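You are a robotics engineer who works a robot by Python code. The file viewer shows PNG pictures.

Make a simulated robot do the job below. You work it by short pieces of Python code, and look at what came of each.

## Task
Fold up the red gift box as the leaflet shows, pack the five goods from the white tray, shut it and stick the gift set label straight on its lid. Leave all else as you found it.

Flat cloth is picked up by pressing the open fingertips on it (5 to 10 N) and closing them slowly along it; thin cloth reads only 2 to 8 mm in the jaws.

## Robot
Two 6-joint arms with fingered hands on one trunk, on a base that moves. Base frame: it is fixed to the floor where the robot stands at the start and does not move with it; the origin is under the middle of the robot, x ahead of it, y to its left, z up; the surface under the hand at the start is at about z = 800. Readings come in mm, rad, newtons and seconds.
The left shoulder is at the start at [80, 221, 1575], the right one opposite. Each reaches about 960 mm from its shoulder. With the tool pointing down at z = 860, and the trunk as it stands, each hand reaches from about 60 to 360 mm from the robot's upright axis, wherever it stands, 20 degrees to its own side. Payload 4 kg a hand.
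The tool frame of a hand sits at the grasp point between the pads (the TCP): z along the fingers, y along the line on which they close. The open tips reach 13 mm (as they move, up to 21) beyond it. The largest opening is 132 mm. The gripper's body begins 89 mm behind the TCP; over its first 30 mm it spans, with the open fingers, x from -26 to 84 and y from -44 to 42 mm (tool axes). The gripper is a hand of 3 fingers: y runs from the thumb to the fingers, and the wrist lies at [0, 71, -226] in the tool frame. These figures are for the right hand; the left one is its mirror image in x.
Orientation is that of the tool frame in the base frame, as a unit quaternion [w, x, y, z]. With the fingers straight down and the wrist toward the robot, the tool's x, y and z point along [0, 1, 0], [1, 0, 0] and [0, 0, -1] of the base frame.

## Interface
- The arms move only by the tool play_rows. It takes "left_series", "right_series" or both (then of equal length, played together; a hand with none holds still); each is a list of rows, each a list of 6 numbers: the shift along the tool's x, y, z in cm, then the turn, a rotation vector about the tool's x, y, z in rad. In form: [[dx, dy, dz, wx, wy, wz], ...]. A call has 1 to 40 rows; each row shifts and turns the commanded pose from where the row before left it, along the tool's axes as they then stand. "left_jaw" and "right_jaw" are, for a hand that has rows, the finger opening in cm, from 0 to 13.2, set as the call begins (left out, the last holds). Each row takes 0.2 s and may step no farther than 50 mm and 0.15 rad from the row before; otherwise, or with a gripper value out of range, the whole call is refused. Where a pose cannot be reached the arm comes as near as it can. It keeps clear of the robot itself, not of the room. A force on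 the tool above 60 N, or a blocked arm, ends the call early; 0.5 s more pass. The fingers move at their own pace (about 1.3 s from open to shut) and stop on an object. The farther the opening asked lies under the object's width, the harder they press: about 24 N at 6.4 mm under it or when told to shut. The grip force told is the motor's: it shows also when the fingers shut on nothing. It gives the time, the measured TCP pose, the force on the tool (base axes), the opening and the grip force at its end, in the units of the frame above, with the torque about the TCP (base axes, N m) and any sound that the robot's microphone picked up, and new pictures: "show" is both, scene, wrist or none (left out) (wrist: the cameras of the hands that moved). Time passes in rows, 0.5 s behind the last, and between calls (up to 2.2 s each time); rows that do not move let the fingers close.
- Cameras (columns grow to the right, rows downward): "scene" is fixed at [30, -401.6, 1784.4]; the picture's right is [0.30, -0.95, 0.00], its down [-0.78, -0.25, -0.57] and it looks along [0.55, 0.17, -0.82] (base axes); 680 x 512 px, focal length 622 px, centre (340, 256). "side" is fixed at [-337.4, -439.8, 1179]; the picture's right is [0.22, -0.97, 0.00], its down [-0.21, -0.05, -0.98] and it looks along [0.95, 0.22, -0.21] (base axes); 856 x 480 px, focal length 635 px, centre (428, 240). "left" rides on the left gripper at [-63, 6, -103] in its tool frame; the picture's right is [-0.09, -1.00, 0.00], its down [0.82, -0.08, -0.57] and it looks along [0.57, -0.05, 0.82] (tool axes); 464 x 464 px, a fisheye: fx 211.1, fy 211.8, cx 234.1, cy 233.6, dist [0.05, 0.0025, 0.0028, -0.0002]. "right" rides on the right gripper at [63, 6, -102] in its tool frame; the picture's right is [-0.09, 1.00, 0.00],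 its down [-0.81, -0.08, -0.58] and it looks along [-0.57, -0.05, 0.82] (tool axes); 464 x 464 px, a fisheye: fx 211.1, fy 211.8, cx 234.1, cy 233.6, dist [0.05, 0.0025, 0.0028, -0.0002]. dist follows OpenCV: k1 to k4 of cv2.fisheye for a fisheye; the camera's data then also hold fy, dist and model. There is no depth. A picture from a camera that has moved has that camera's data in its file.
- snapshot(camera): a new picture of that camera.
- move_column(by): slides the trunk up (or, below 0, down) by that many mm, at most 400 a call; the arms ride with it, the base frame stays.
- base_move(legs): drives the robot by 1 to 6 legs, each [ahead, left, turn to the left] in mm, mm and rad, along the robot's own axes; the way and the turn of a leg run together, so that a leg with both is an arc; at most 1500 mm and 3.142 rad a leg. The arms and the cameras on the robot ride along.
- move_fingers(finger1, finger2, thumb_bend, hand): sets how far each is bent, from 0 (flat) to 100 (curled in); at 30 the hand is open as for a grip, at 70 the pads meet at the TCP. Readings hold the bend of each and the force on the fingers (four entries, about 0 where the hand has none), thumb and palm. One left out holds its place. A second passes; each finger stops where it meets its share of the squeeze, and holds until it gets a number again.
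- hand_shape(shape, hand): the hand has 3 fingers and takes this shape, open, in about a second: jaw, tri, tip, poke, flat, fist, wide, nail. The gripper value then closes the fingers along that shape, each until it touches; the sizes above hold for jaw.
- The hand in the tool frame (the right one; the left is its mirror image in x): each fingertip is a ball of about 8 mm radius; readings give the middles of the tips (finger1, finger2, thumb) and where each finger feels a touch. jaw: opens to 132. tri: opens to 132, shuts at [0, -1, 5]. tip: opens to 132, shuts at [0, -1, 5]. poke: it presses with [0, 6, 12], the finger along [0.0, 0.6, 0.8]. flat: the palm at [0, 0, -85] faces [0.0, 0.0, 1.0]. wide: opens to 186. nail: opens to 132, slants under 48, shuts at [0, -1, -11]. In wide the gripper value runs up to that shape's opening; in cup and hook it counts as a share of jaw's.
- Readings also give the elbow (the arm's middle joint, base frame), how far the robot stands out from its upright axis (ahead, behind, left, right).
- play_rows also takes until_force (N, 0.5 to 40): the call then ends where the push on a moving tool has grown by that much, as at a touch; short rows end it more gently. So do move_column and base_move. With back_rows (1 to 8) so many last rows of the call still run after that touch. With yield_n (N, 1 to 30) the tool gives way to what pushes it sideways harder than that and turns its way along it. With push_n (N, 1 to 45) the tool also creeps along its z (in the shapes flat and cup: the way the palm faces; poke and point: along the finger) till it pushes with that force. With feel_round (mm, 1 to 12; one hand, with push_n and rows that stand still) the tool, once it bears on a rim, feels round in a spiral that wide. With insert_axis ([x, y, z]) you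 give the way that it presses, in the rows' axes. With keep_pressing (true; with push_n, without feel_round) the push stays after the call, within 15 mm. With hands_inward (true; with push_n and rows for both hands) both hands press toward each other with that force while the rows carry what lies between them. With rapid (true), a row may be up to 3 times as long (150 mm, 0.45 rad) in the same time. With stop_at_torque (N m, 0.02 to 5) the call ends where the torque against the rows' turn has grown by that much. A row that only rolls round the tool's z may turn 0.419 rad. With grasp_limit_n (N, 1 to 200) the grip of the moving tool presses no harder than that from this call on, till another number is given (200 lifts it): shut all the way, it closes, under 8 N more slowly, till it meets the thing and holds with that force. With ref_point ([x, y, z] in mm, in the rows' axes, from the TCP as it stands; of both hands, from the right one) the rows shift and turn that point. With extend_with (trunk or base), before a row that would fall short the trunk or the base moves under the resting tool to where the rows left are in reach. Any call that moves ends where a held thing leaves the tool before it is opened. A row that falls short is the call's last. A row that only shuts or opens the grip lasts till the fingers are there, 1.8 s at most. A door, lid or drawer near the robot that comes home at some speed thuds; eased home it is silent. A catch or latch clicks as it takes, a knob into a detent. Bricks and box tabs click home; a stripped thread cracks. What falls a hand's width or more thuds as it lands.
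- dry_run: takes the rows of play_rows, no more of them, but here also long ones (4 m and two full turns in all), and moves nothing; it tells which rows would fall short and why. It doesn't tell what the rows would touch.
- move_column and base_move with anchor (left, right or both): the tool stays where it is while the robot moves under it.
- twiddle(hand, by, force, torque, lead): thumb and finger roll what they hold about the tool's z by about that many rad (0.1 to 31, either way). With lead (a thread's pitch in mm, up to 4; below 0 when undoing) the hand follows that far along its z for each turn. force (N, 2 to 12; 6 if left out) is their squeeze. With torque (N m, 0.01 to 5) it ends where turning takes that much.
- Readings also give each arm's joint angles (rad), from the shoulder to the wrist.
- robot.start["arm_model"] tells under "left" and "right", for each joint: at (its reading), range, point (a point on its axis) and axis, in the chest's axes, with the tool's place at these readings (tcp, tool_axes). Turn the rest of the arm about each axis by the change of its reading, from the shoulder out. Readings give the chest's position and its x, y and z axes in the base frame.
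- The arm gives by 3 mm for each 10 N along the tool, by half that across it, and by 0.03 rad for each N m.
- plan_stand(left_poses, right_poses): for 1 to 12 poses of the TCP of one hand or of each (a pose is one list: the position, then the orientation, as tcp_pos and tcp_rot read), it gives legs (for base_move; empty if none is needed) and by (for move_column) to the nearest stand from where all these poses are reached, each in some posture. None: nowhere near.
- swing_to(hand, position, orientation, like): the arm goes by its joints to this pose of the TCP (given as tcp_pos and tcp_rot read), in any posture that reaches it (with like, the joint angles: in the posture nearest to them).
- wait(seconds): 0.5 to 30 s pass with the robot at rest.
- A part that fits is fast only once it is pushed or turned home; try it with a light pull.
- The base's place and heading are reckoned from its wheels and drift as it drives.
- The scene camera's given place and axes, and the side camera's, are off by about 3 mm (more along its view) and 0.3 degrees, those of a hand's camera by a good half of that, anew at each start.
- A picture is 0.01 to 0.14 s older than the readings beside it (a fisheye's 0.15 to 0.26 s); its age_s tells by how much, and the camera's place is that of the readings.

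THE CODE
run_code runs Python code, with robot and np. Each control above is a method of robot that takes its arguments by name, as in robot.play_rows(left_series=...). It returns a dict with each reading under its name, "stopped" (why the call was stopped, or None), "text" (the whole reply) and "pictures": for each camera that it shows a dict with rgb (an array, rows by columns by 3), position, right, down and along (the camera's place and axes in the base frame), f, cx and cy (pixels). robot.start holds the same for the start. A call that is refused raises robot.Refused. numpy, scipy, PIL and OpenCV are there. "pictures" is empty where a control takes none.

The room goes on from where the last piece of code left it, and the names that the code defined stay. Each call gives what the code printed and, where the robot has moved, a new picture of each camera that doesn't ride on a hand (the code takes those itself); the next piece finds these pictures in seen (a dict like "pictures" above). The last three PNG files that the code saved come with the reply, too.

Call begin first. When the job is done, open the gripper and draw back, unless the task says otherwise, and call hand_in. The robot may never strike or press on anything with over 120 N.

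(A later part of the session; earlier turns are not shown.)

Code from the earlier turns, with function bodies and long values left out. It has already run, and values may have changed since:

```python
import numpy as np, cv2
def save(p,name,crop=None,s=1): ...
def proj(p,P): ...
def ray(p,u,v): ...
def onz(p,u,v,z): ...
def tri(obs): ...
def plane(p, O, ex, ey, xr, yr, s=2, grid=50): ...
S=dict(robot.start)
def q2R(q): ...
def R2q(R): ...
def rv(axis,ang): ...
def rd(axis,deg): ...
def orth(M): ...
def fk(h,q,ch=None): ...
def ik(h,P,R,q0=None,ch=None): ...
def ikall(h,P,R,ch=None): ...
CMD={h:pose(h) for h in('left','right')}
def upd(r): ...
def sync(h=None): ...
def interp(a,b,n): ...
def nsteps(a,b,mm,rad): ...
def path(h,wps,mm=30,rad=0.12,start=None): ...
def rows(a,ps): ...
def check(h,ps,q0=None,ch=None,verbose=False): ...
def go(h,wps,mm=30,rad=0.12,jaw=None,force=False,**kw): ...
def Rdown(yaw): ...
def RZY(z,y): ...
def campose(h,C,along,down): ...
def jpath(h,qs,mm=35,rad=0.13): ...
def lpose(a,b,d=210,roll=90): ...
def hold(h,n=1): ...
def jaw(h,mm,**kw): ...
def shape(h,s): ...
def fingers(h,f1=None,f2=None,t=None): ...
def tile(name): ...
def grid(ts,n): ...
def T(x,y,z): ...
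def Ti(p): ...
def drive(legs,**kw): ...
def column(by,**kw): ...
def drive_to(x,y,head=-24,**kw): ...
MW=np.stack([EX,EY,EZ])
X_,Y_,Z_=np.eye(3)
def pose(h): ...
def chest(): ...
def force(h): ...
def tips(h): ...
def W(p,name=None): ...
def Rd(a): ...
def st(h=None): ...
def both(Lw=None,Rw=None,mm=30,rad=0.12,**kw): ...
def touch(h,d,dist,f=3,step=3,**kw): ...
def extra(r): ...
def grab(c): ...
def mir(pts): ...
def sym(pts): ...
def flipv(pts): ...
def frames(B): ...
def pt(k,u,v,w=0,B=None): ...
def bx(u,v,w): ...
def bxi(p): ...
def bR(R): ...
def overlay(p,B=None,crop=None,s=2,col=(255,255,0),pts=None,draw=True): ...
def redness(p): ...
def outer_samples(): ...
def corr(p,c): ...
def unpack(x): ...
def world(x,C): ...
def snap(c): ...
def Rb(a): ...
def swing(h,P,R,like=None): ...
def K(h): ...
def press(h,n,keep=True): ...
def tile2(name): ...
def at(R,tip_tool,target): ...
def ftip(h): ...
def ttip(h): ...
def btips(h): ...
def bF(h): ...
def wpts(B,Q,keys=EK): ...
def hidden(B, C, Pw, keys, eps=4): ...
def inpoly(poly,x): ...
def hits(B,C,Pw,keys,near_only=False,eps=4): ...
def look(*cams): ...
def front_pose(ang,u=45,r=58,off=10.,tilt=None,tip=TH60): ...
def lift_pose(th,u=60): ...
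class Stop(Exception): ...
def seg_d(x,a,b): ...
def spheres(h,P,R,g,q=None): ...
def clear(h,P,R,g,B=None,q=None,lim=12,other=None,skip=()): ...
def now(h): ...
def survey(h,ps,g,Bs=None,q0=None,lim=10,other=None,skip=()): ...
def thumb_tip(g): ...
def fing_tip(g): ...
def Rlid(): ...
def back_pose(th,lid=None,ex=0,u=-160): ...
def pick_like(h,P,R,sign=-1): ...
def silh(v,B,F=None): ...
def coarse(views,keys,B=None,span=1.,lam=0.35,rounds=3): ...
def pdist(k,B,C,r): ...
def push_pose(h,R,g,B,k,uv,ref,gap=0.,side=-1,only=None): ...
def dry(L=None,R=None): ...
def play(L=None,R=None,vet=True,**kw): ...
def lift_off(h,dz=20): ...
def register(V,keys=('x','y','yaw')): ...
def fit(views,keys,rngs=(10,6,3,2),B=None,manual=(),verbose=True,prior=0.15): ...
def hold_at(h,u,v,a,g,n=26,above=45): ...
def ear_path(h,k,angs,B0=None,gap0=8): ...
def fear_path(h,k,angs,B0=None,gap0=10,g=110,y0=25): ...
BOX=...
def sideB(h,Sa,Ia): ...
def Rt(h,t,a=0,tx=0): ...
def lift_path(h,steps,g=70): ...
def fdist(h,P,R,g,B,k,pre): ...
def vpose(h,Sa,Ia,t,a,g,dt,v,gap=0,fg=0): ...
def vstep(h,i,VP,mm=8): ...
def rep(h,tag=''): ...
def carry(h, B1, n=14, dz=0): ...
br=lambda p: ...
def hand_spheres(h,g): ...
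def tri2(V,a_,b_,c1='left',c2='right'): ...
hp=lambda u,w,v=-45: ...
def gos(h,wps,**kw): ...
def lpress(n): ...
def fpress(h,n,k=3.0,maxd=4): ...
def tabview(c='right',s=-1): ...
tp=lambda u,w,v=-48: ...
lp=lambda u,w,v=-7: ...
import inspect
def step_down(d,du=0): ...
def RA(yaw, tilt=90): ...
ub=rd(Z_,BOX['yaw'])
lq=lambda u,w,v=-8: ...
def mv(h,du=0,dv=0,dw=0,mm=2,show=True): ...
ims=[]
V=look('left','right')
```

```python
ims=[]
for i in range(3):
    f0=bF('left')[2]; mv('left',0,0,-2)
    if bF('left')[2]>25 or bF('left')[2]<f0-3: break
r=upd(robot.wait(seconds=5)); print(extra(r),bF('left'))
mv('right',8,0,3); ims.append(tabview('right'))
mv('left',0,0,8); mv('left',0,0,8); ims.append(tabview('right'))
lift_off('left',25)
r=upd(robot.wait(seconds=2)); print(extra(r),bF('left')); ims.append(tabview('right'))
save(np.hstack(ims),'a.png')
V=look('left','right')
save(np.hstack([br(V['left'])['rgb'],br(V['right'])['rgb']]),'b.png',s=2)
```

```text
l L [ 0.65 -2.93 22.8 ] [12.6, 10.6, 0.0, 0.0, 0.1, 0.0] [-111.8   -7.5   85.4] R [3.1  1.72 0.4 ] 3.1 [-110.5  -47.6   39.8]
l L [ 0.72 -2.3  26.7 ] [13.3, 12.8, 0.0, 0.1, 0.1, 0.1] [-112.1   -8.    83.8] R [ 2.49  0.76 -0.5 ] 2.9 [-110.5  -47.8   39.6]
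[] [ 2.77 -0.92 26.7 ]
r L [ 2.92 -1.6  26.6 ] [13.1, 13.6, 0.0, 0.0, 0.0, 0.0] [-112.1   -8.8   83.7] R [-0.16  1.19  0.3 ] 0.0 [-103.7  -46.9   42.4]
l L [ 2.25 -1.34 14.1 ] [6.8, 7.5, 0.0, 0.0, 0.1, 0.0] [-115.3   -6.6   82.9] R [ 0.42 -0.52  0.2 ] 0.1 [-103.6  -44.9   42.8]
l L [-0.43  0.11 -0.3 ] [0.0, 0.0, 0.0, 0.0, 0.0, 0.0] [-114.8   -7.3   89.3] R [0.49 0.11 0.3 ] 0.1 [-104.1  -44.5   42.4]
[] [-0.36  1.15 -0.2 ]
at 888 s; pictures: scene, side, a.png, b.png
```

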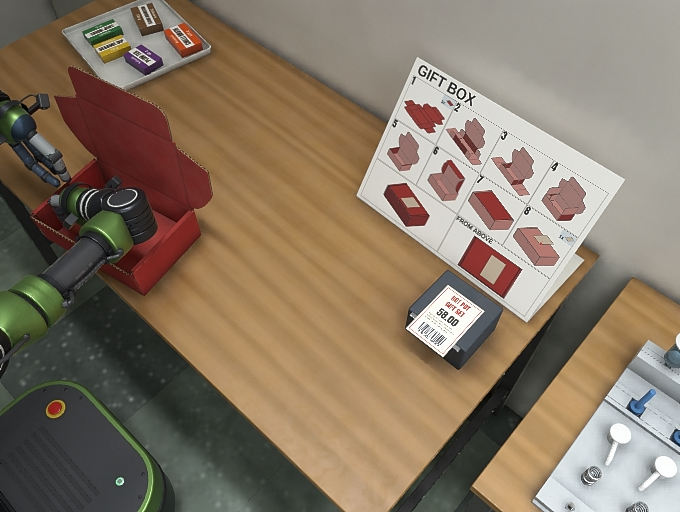

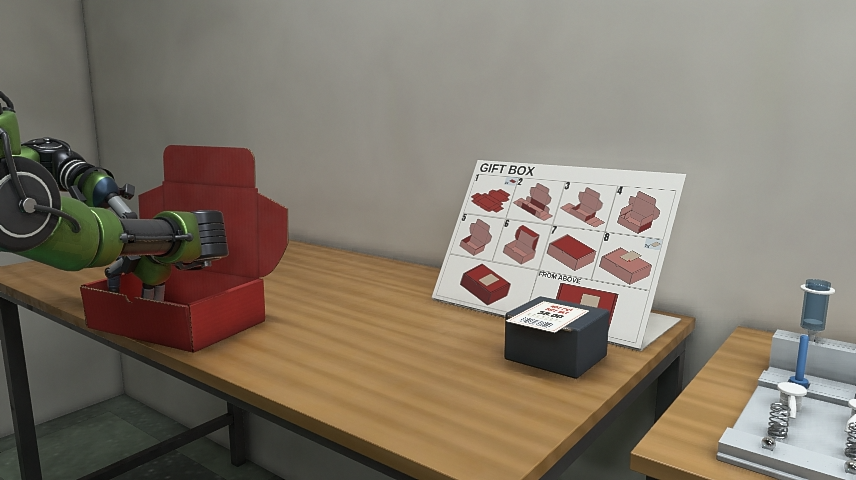

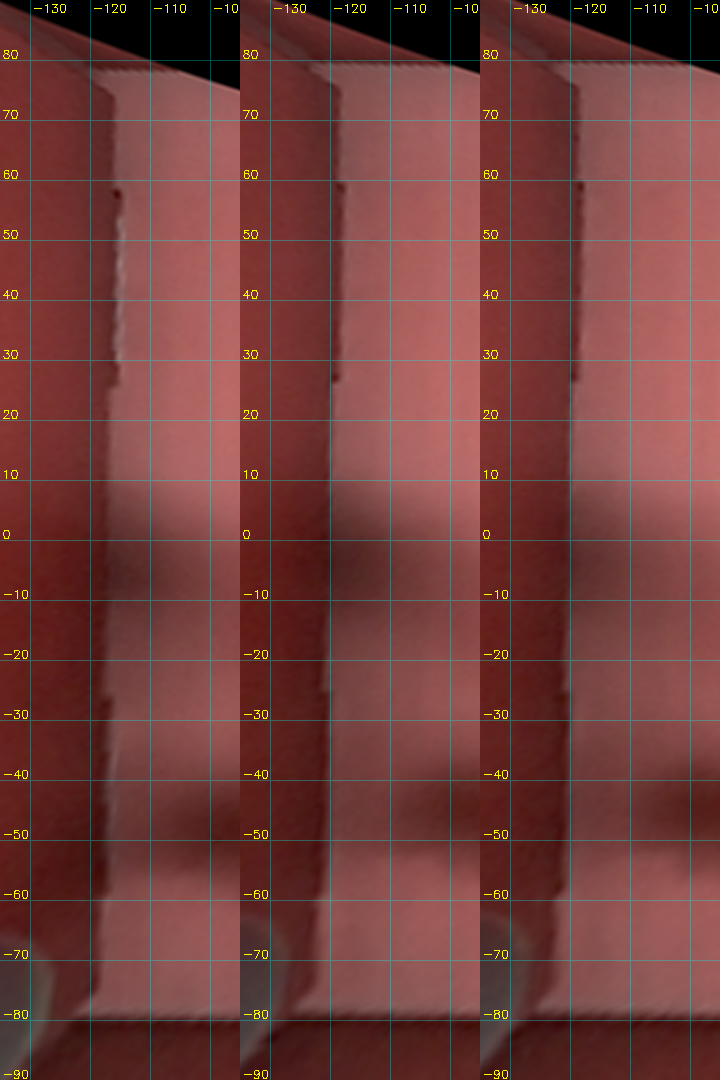

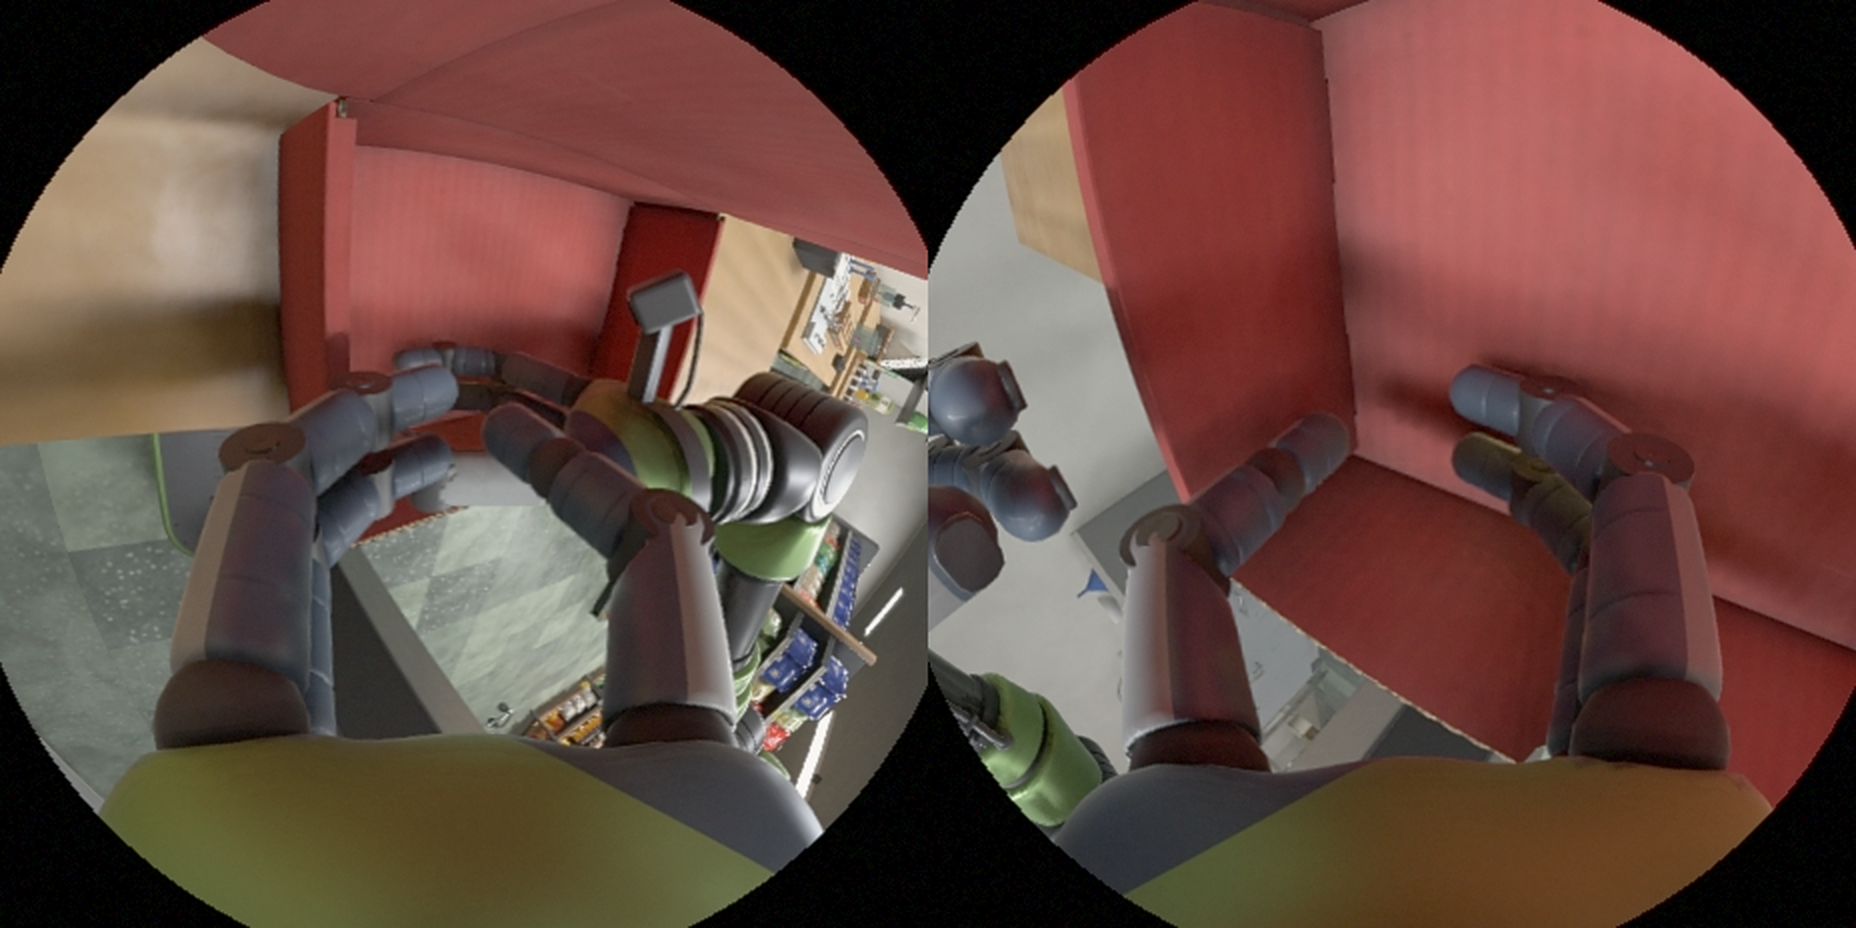

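```python
sync()
P,R=CMD['left']; gos('left',[(P+ub@np.array([-50,-20,50.]),R)],mm=15)
P,R=CMD['right']
wps=[(P+ub@np.array([25,5,15.]),R),(P+ub@np.array([60,5,130.]),R),(bx(60,-40,190),Rb(0))]
survey('right',path('right',wps,40,0.2),30,lim=10,other=now('left'))
print({k:S[k] for k in S if not k.startswith(('left','right')) and k not in('text','pictures')})
```

```text
0 [-57. -38.  45.] e0 m0.47 [-0.2  0.1  1.4  1.3 -1.5  1.4] {}
1 [-48. -38.  74.] e0 m0.43 [-0.2  0.   1.5  1.3 -1.6  1.5] {}
2 [-40. -38. 103.] e0 m0.39 [-0.2  0.   1.6  1.3 -1.6  1.6] {}
3 [-31. -38. 132.] e0 m0.34 [-0.2  0.   1.7  1.3 -1.7  1.7] {}
4 [-22. -38. 160.] e0 m0.30 [-0.1  0.   1.7  1.3 -1.7  1.7] {}
5 [ -2. -39. 168.] e0 m0.26 [-0.2  0.   1.8  1.2 -1.8  1.8] {}
6 [ 19. -39. 175.] e0 m0.20 [-0.2  0.   1.9  1.1 -1.8  1.9] {}
7 [ 39. -40. 183.] e0 m0.13 [-0.2  0.1  2.   0.9 -1.9  1.9] {}
8 [ 60. -40. 190.] e0 m0.07 [-0.2  0.1  2.   0.8 -1.9  1.9] {}
{'stopped': None, 't': 889.7, 'trunk travel left (down, up)': [-702.0, 138.0], 'robot x, y, heading': [174.9, 408.9, -0.422], 'stands out': [508.0, 290.0, 389.0, 310.0], 'chest position': [175.3, 404.2, 1450.2], 'chest axes': [[0.9122, -0.4098, -0.0014], [0.4098, 0.9122, -0.0004], [0.0015, -0.0002, 1.0]], 'arm_model': {'left': {'at': [-0.0192, 0.79657, 0.0, 0.50999, 0.01379, -2.00277, 0.02025], 'range': [[-1.8675, 1.8675], [-1.15192, 2.16421], [0.0, 0.0], [0.23, 2.56563], [-2.86234, 2.86234], [-2.00713, 2.00713], [-3.00197, 3.00197]], 'point': [[74.6, 222.9, 103.7], [75.0, 222.8, 0.1], [155.7, 221.1, -78.3], [370.3, 216.8, -234.0], [466.2, 214.9, -298.9], [690.9, 210.5, -358.9], [646.2, 210.5, -412.7]], 'axis': [[-0.0032, 0.0012, 1.0], [-0.0192, -0.9998, 0.0012], [0.0, 0.0, 0.0], [-0.0192, -0.9998, 0.0012], [-0.9659, 0.0188, 0.2581], [-0.0156, -0.9998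, 0.0145], [0.6389, 0.0011, 0.7693]], 'slides': [False, False, False, False, False, False, False], 'tcp': [621.3, 210.2, -584.9], 'tool_axes': [[0.0, 1.0, -0.0015], [1.0, 0.0, 0.005], [0.005, -0.0015, -1.0]]}, 'right': {'at': [0.82537, 0.67544, 0.0, 0.68731, -0.51068, -1.84097, -0.84195], 'range': [[-1.8675, 1.8675], [-1.15192, 2.16421], [0.0, 0.0], [0.23, 2.56563], [-2.86234, 2.86234], [-2.00713, 2.00713], [-3.00197, 3.00197]], 'point': [[74.6, -218.7, 104.3], [75.0, -218.9, 0.7], [123.0, -270.7, -86.9], [254.9, -413.2, -267.5], [322.4, -486.2, -326.9], [476.9, -653.5, -374.2], [432.2, -653.6, -428.1]], 'axis': [[0.0032, -0.0012, -1.0], [-0.7348, -0.6783, -0.0015], [0.0, 0.0, 0.0], [-0.7348, -0.6783, -0.0015], [0.6643, -0.7192, -0.2036], [-0.5741, -0.6653, 0.4772], [-0.6386, -0.001, -0.7696]], 'slides': [False, False, False, False, False, False, False], 'tcp': [407.5, -653.8, -600.2], 'tool_axes': [[0.0001, 1.0, -0.0013], [1.0, -0.0001, 0.0055], [0.0055, -0.0013, -1.0]]}}, 'stopped in row 13 (right hand)': "the force on the tool changed by as much as was asked; the commanded pose now lies on the row's line, as far along as the tool got", 'stopped in row 17 (left hand)': "the force on the tool changed by as much as was asked; the commanded pose now lies on the row's line, as far along as the tool got", 'stopped in row 9 (right hand)': "the force on the tool changed by as much as was asked; the commanded pose now lies on the row's line, as far along as the tool got", 'stopped in row 11 (left hand)': "the force on the tool changed by as much as was asked; the commanded pose now lies on the row's line, as far along as the tool got", 'stopped in row 10 (right hand)': 'the held thing left the tool; the commanded pose is now the measured one', 'stopped in row 14 (left hand)':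 "the force on the tool changed by as much as was asked; the commanded pose now lies on the row's line, as far along as the tool got", 'stopped in row 5 (left hand)': "the force on the tool changed by as much as was asked; the commanded pose now lies on the row's line, as far along as the tool got", 'stopped in row 3 (left hand)': "the force on the tool changed by as much as was asked; the commanded pose now lies on the row's line, as far along as the tool got", 'stopped in row 6 (left hand)': "the force on the tool changed by as much as was asked; the commanded pose now lies on the row's line, as far along as the tool got", 'stopped in row 5 (right hand)': "the force on the tool changed by as much as was asked; the commanded pose now lies on the row's line, as far along as the tool got", 'stopped in row 2 (right hand)': 'the held thing left the tool; the commanded pose is now the measured one', 'stopped in row 6 (right hand)': "the force on the tool changed by as much as was asked; the commanded pose now lies on the row's line, as far along as the tool got", 'stopped in row 10 (left hand)': "the force on the tool changed by as much as was asked; the commanded pose now lies on the row's line, as far along as the tool got", 'stopped in row 3 (right hand)': 'the held thing left the tool; the commanded pose is now the measured one', 'heard': 'click, click', 'stopped in row 4 (right hand)': 'the held thing left the tool; the commanded pose is now the measured one', 'stopped in row 7 (left hand)': "the force on the tool changed by as much as was asked; the commanded pose now lies on the row's line, as far along as the tool got", 'stopped in row 2 (left hand)': 'the held thing left the tool; the commanded pose is now the measured one'}
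at 890 s; pictures: scene, side
```

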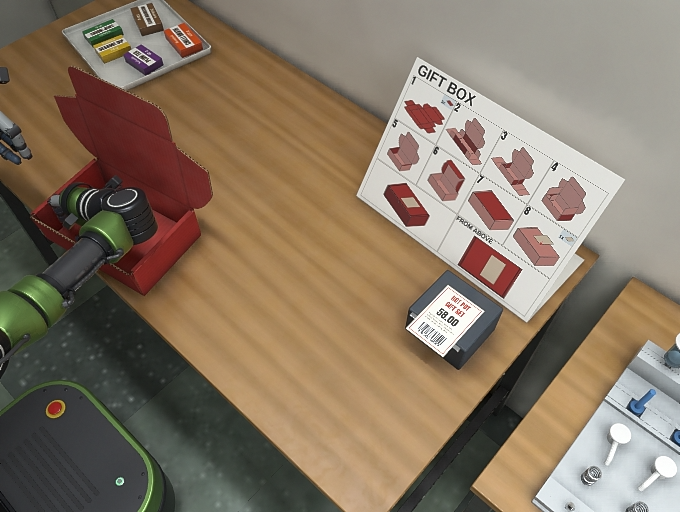

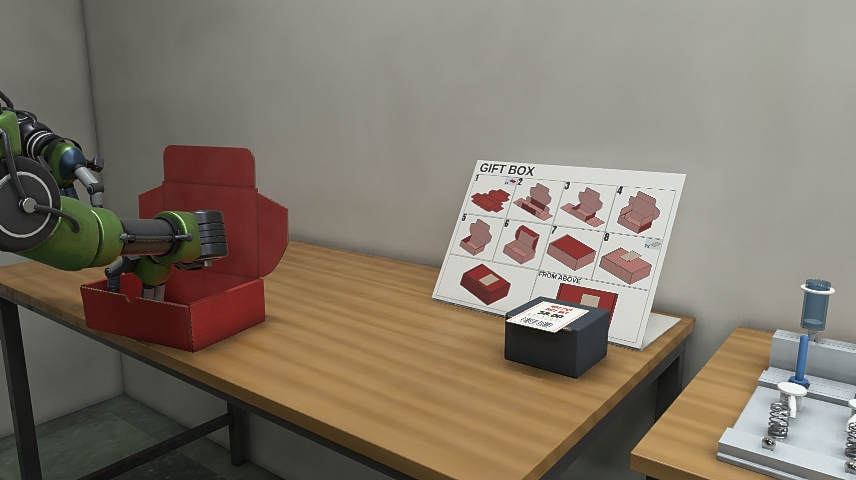

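```python
gos('right',[wps[0]],mm=12); gos('right',[wps[1],(bx(50,-30,140),Rb(0))],mm=25)
V=look(); a,b=register(V,('x','y','yaw','F','B','lid'))
save(np.hstack([overlay(br(V['left']),a,s=2),overlay(br(V['right']),a,s=2)]),'b.png')
save(V['scene'],'a.png',crop=(50,0,230,100),s=7)
print(S['text'])
```

```text
fit {'x': (-441.5, 0.2), 'y': (456.9, 0.6), 'yaw': (9.8, 0.2), 'F': (83.0, 0.7), 'B': (88.8, 1.1), 'lid': (-3.2, 1.3)} n [84, 92]
fit {'x': (-444.9, 0.3), 'y': (451.9, 0.4), 'yaw': (10.1, 0.1), 'F': (84.8, 0.9), 'B': (86.6, 0.8), 'lid': (0.5, 1.1)} n [179, 268]
t: 894.1
left_tcp_pos: [605.2, 377.7, 975.3]
left_tcp_rot: [-0.034, 0.105, 0.95, -0.292]
left_wrist_force: [0.1, 0.2, -0.1]
left_torque: [-0.02, 0.04, -0.03]
left_finger_gap: 7.7
left_finger_force: 0.1
left_shape: jaw
left_bend: [67.0, 68.0, 68.0]
left_finger forces: [0.0, 0.0, 0.0, 0.0, 0.0, 0.0]
left_fingertips: [[-12.3, 12.2, 4.8], [11.8, 12.0, 4.9], [0.6, -12.7, 4.5]]
left_joint angles: [0.377, -0.188, 0.0, 2.014, -1.801, 1.805, -1.367]
left_elbow: [306.3, 573.3, 1074.1]
right_tcp_pos: [555.4, 177.9, 940.9]
right_tcp_rot: [0.001, 0.994, -0.108, 0.001]
right_wrist_force: [-0.4, -0.5, 0.4]
right_torque: [-0.01, 0.0, 0.02]
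right_finger_gap: 29.7
right_finger_force: 0.2
right_shape: jaw
right_bend: [61.0, 61.0, 61.0]
right_finger forces: [0.0, 0.0, 0.0, 0.0, 0.0, 0.0]
right_fingertips: [[12.1, 22.8, 5.4], [-12.0, 22.4, 4.9], [-0.3, -24.5, 3.9]]
right_joint angles: [-0.264, 0.045, 0.0, 1.899, 0.723, -1.817, 1.857]
right_elbow: [209.4, 161.3, 1077.9]
right joints allow a turn about the tool's z of: [1.222, -0.175]
trunk travel left (down, up): [-702.0, 138.0]
robot x, y, heading: [174.9, 408.9, -0.422]
stands out: [532.0, 290.0, 389.0, 308.0]
chest position: [175.5, 404.2, 1450.2]
chest axes: [[0.9122, -0.4098, -0.0016], [0.4098, 0.9122, -0.0005], [0.0016, -0.0002, 1.0]]
at 894 s; pictures: scene, side, b.png, a.png
```

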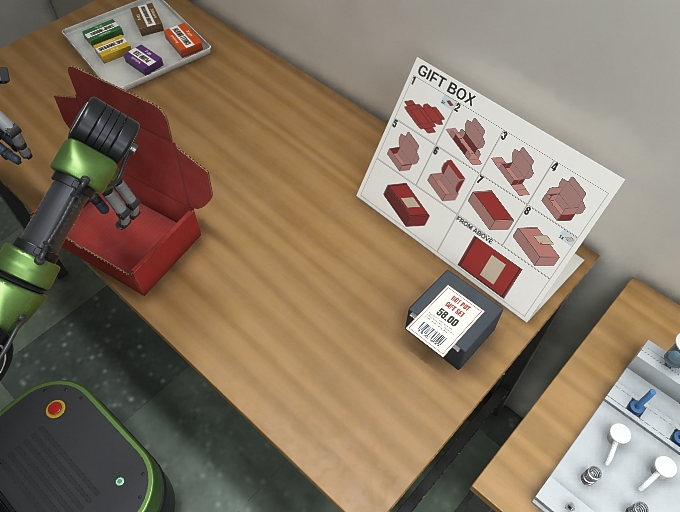

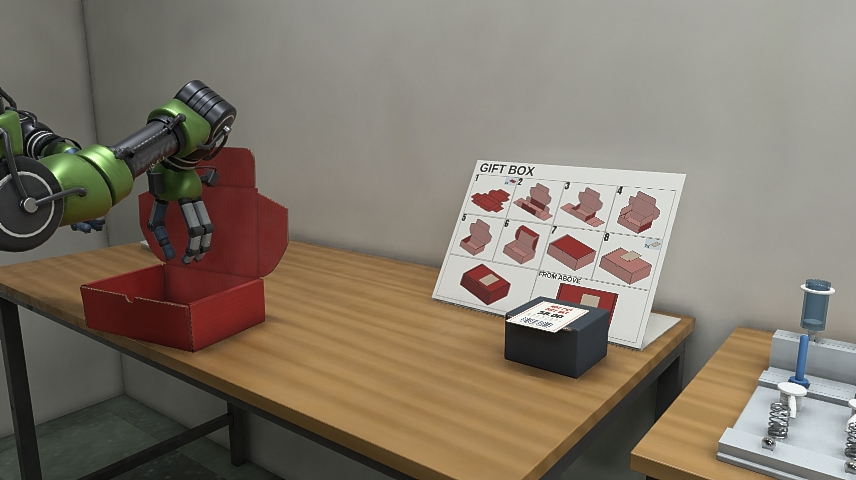

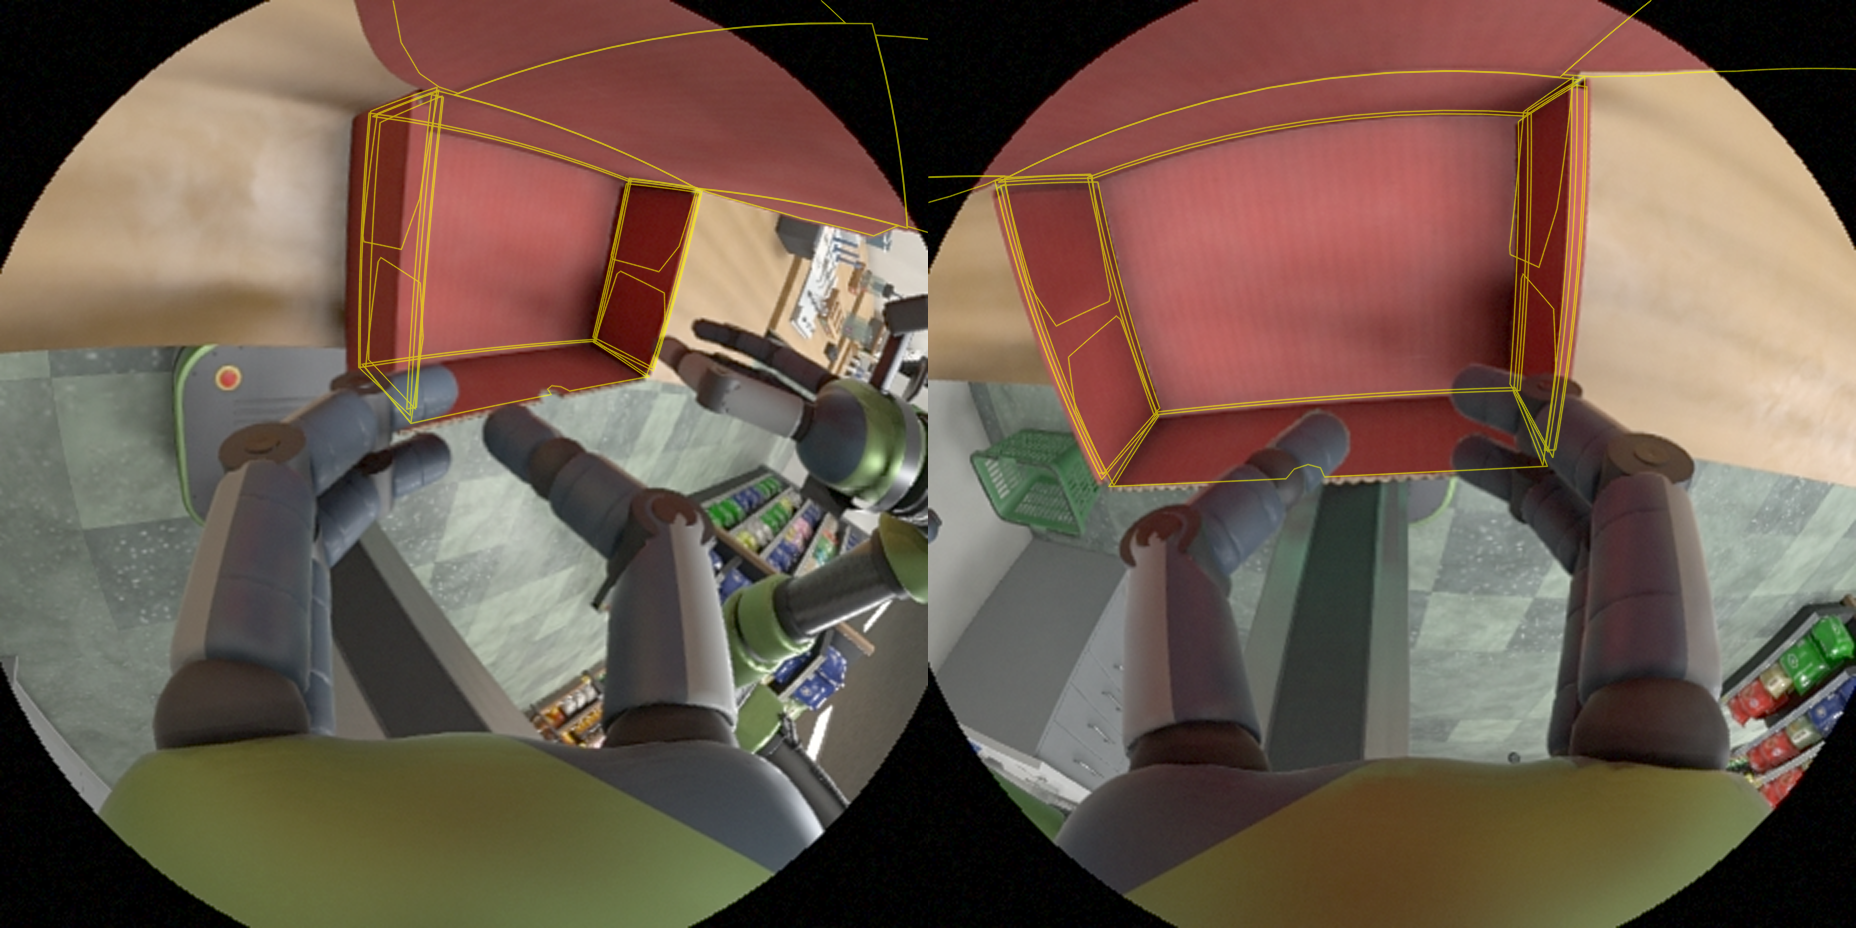

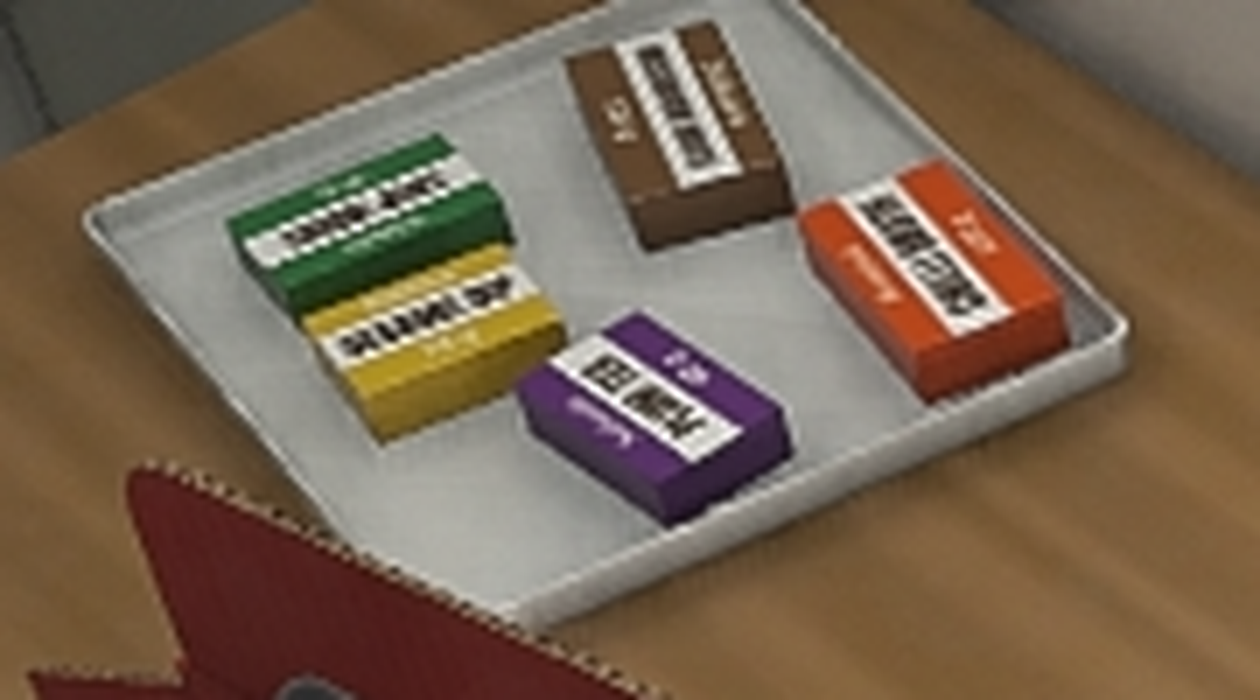

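```python
BOX.update(x=-445.5,y=454,yaw=10.1,F=84.5,B=87.5,lid=0); ub=rd(Z_,BOX['yaw'])
a=fit([V['right']],['x','y','yaw'],(10,6,3,2)); a2=fit([V['left']],['x','y','yaw'],(10,6,3,2))
GP={'green':[(226,217),(438,133),(500,196),(286,292)],'yellow':[(300,318),(500,243),(562,320),(358,398)],'purple':[(512,372),(638,311),(786,413),(662,490)],'brown':[(563,55),(711,20),(783,163),(628,202)],'orange':[(797,208),(937,157),(1063,297),(917,355)]}
for k,c in GP.items():
    P=np.array([onz(V['scene'],50+(u+.5)/7-.5,(v+.5)/7-.5,830) for u,v in c])
    e=np.roll(P,-1,0)-P
    print(k,P.mean(0).round(0),np.linalg.norm(e,axis=1).round(0),np.degrees(np.arctan2(e[:,1],e[:,0])).round(0))
ps=[(bx(121,-15,120),Rb(0)),(bx(121,-15,55),Rb(0))]
survey('right',ps,40,lim=12)
```

```text
fit {'x': (-441.2, 0.2), 'y': (456.2, 0.4), 'yaw': (10.1, 0.2)} n [92]
fit {'x': (-448.9, 0.2), 'y': (452.6, 0.3), 'yaw': (10.7, 0.1)} n [173]
green [-987.  803.  830.] [82. 48. 84. 53.] [ 79.  -9. -97. 168.]
yellow [-918.  781.  830.] [74. 53. 75. 53.] [  77.  -13. -104.  166.]
purple [-828.  805.  830.] [50. 82. 54. 89.] [ 84.  -1. -89. 177.]
brown [-953.  913.  830.] [55. 97. 57. 97.] [  65.  -23. -114.  156.]
orange [-818.  921.  830.] [55. 98. 57. 99.] [  75.  -14. -103.  165.]
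0 [121. -15. 120.] e0 m0.15 [-0.1  0.1  1.8  0.7 -1.9  1.7] {}
1 [121. -15.  55.] e0 m0.29 [-0.1  0.1  1.6  0.7 -1.7  1.6] {}
at 894 s; pictures: none, as the robot has not moved
```

```python
gos('right',[(bx(122,-15,125),Rb(0))],jaw=40)
gos('right',[(bx(122,-15,55),Rb(0))],mm=12)
jaw('right',0,grasp_limit_n=14); rep('right')
B1=dict(x=-500,y=570,yaw=-2.5)
ps=carry('right',B1,16)
print(check('right',ps)); print(bxi(pose('left')[0]),pose('left')[0])
for f in (0,0.5,1):
    Bm={**BOX,**{k:BOX[k]+f*(B1[k]-BOX[k]) for k in B1}}
    print(clear('left',*pose('left'),8,Bm,np.array(S['left_joint angles']),40))
```

```text
gap 5.2 F [-1.48 -0.68 -0.2 ] Fo [0.56 0.24 0.2 ] [3.3, 5.1, 0.0, 0.1, 8.8, 0.0] [[131.0, -5.0, 48.0], [130.0, -29.0, 49.0], [109.0, -17.0, 49.0]] []
{'err': np.float64(0.0), 'margin': np.float64(0.3), 'jump': np.float64(0.04), 'q': array([-0.19,  0.28,  0.  ,  1.34,  0.68, -1.47,  1.78])}
[-152.83  -28.4   175.3 ] [-590.98  399.24  975.3 ]
{}
{}
{}
at 899 s; pictures: scene, side
```

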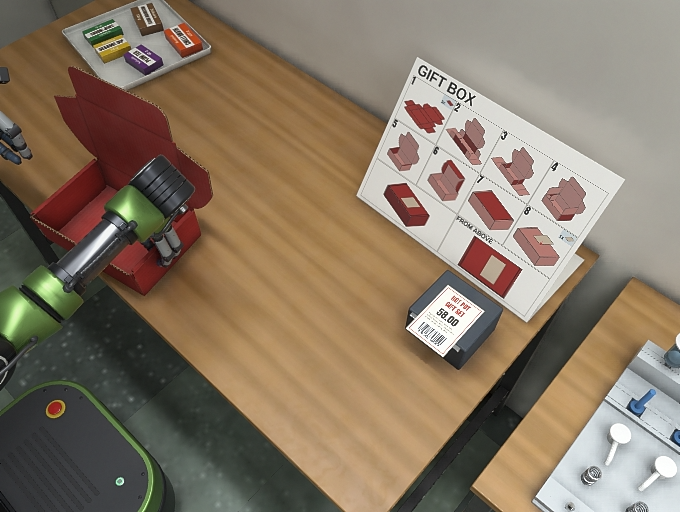

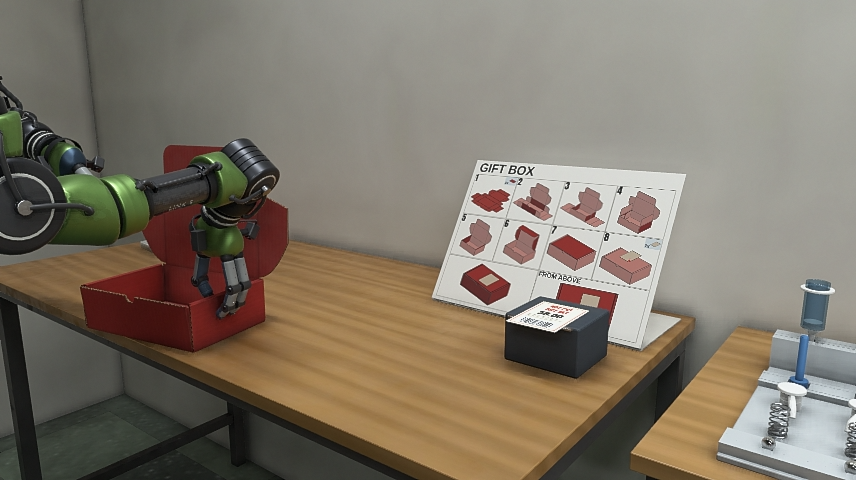

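```python
B1=dict(x=-500,y=570,yaw=0)
play(R=carry('right',B1,18)); rep('right')
BOX.update(B1); ub=rd(Z_,BOX['yaw'])
try: jaw('right',40)
except Stop as e: print(e)
lift_off('right',75)
V=look(); 
B=coarse([V['scene'],V['side']],['x','y','yaw'],BOX); print(B['x'],B['y'],B['yaw'])
BOX.update(B); a,b=register(V)
save(overlay(V['scene'],b,crop='auto'),'a.png'); save(overlay(V['side'],b,crop='auto'),'b.png')
```

```text
gap 5.3 F [ 0.46  0.63 -0.3 ] Fo [ 0.8  -0.73 -0.2 ] [5.8, 8.6, 0.0, 0.1, 14.3, 0.0] [[95.0, 95.0, 50.0], [91.0, 72.0, 51.0], [72.0, 88.0, 51.0]] []
coarse {'x': -500.0, 'y': 570.0, 'yaw': -0.4}
-500 570 -0.39999999999999997
fit {'x': (-497.9, 0.2), 'y': (566.9, 0.3), 'yaw': (0.8, 0.1)} n [145, 137]
fit {'x': (-499.0, 0.3), 'y': (569.5, 0.3), 'yaw': (-0.1, 0.1)} n [219, 288]
crop (51, 1, 253, 265) 4.2
crop (115, 120, 329, 346) 4.9
at 907 s; pictures: scene, side, a.png, b.png
```

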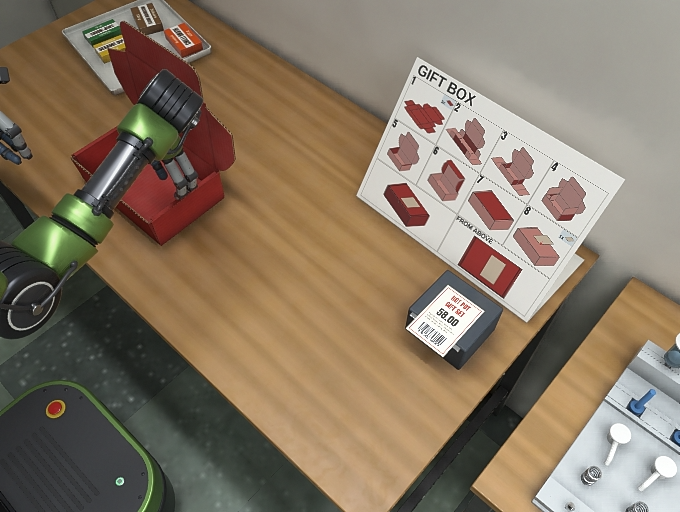

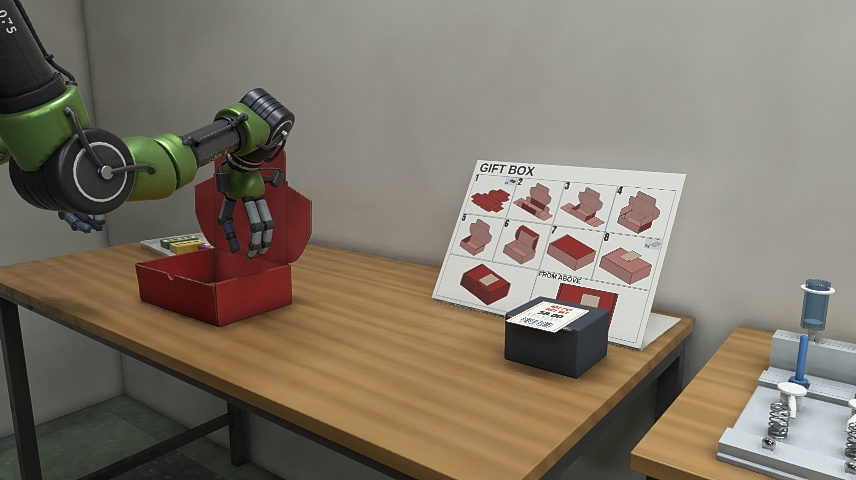

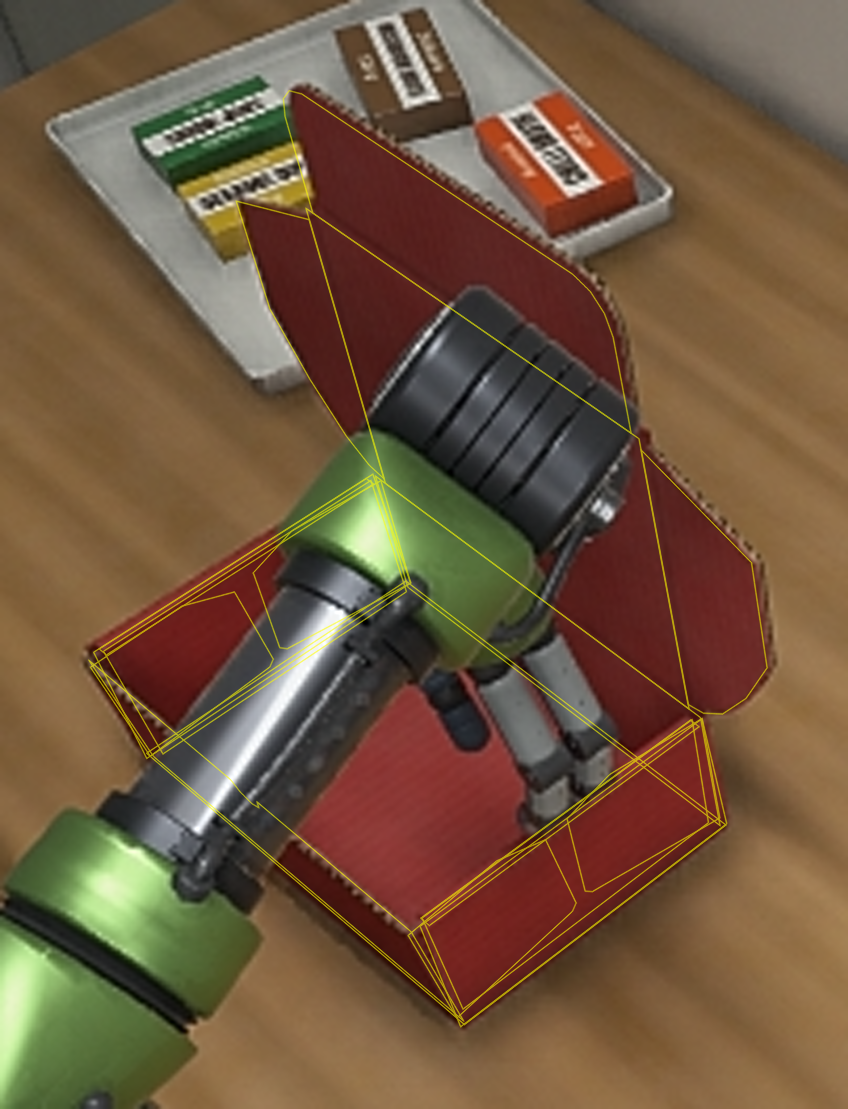

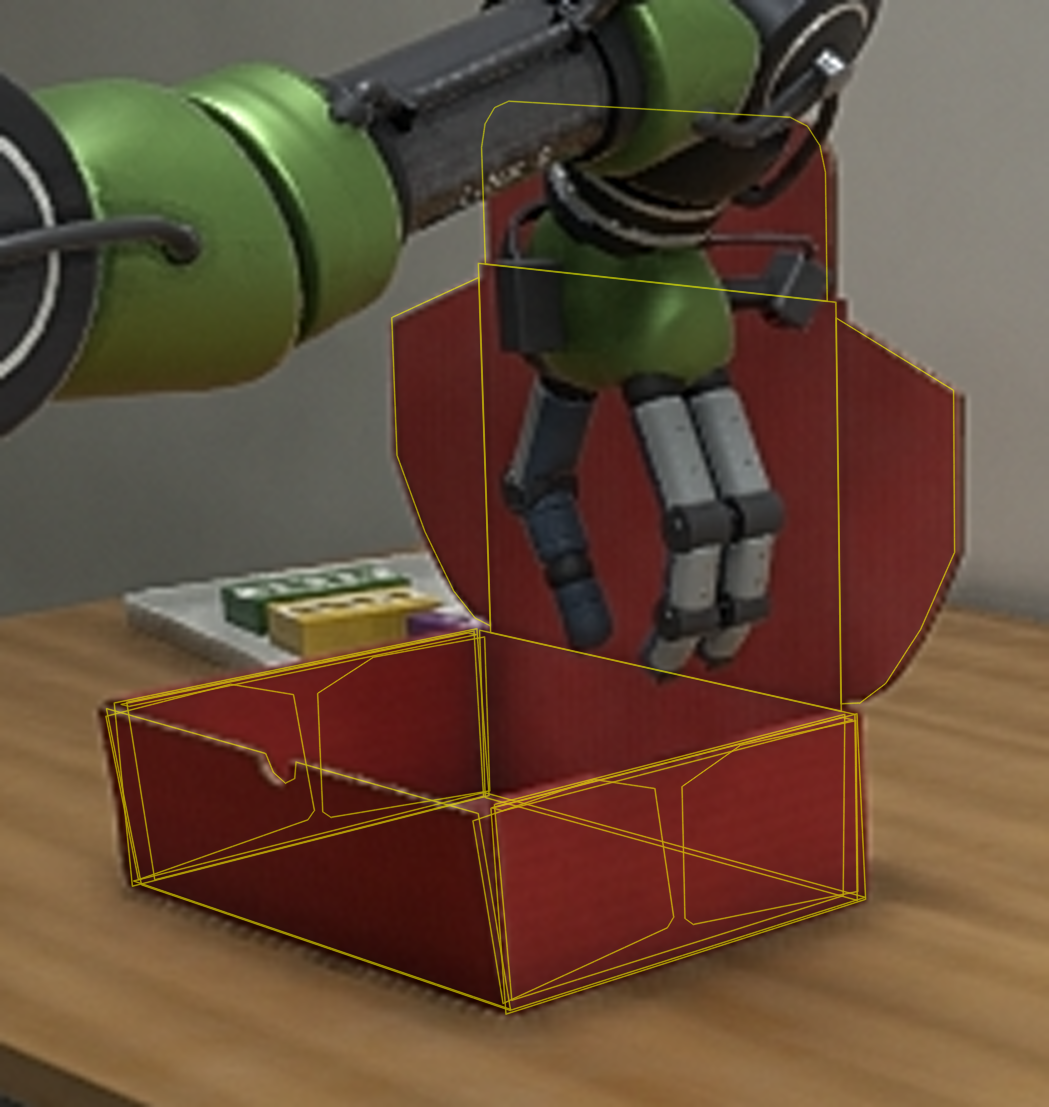

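```python
BOX.update(x=-499,y=569,yaw=0.2,F=85,B=87.5,lid=0); ub=rd(Z_,BOX['yaw'])
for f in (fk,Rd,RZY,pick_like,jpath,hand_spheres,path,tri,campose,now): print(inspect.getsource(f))
print(MW, S['robot x, y, heading'], Ti(np.r_[S['robot x, y, heading'][:2],0]))
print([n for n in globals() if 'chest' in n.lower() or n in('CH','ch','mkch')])
save(np.hstack([br(V['left'])['rgb'],br(V['right'])['rgb']]),'b.png',s=2)
```

```text
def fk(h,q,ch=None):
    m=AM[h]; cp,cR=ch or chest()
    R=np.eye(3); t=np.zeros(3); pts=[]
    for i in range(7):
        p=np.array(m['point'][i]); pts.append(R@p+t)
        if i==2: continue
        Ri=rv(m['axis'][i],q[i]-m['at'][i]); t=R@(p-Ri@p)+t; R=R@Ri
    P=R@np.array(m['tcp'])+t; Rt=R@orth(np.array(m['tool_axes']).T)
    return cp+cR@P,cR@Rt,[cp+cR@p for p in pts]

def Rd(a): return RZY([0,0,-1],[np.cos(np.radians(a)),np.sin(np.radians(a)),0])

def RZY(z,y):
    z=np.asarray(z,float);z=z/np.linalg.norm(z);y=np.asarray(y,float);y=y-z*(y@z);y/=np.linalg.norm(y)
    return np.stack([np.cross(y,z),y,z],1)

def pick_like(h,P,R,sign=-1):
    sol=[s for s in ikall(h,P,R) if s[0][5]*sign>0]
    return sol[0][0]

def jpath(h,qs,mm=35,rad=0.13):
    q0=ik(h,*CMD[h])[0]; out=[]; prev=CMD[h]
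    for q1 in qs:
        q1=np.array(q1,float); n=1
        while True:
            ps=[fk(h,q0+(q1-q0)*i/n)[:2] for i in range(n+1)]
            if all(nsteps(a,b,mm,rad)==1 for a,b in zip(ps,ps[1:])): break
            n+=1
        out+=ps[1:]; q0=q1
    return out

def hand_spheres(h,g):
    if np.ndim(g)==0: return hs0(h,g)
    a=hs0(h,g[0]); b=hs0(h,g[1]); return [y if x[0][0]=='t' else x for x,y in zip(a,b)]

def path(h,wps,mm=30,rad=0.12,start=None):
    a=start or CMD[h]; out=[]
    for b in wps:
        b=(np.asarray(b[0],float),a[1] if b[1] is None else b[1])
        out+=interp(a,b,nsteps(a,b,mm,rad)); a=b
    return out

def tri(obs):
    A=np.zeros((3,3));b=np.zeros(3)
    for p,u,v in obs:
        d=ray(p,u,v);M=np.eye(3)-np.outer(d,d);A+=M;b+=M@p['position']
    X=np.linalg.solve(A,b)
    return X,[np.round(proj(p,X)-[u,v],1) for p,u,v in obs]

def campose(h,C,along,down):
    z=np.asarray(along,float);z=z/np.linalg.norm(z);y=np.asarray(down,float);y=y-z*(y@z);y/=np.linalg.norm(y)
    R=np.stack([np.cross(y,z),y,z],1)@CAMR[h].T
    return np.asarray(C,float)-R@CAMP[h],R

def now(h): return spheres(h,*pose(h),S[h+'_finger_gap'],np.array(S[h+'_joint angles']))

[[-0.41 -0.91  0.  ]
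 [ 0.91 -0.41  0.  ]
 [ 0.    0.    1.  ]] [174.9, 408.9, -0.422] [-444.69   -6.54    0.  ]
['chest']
at 907 s; pictures: b.png
```

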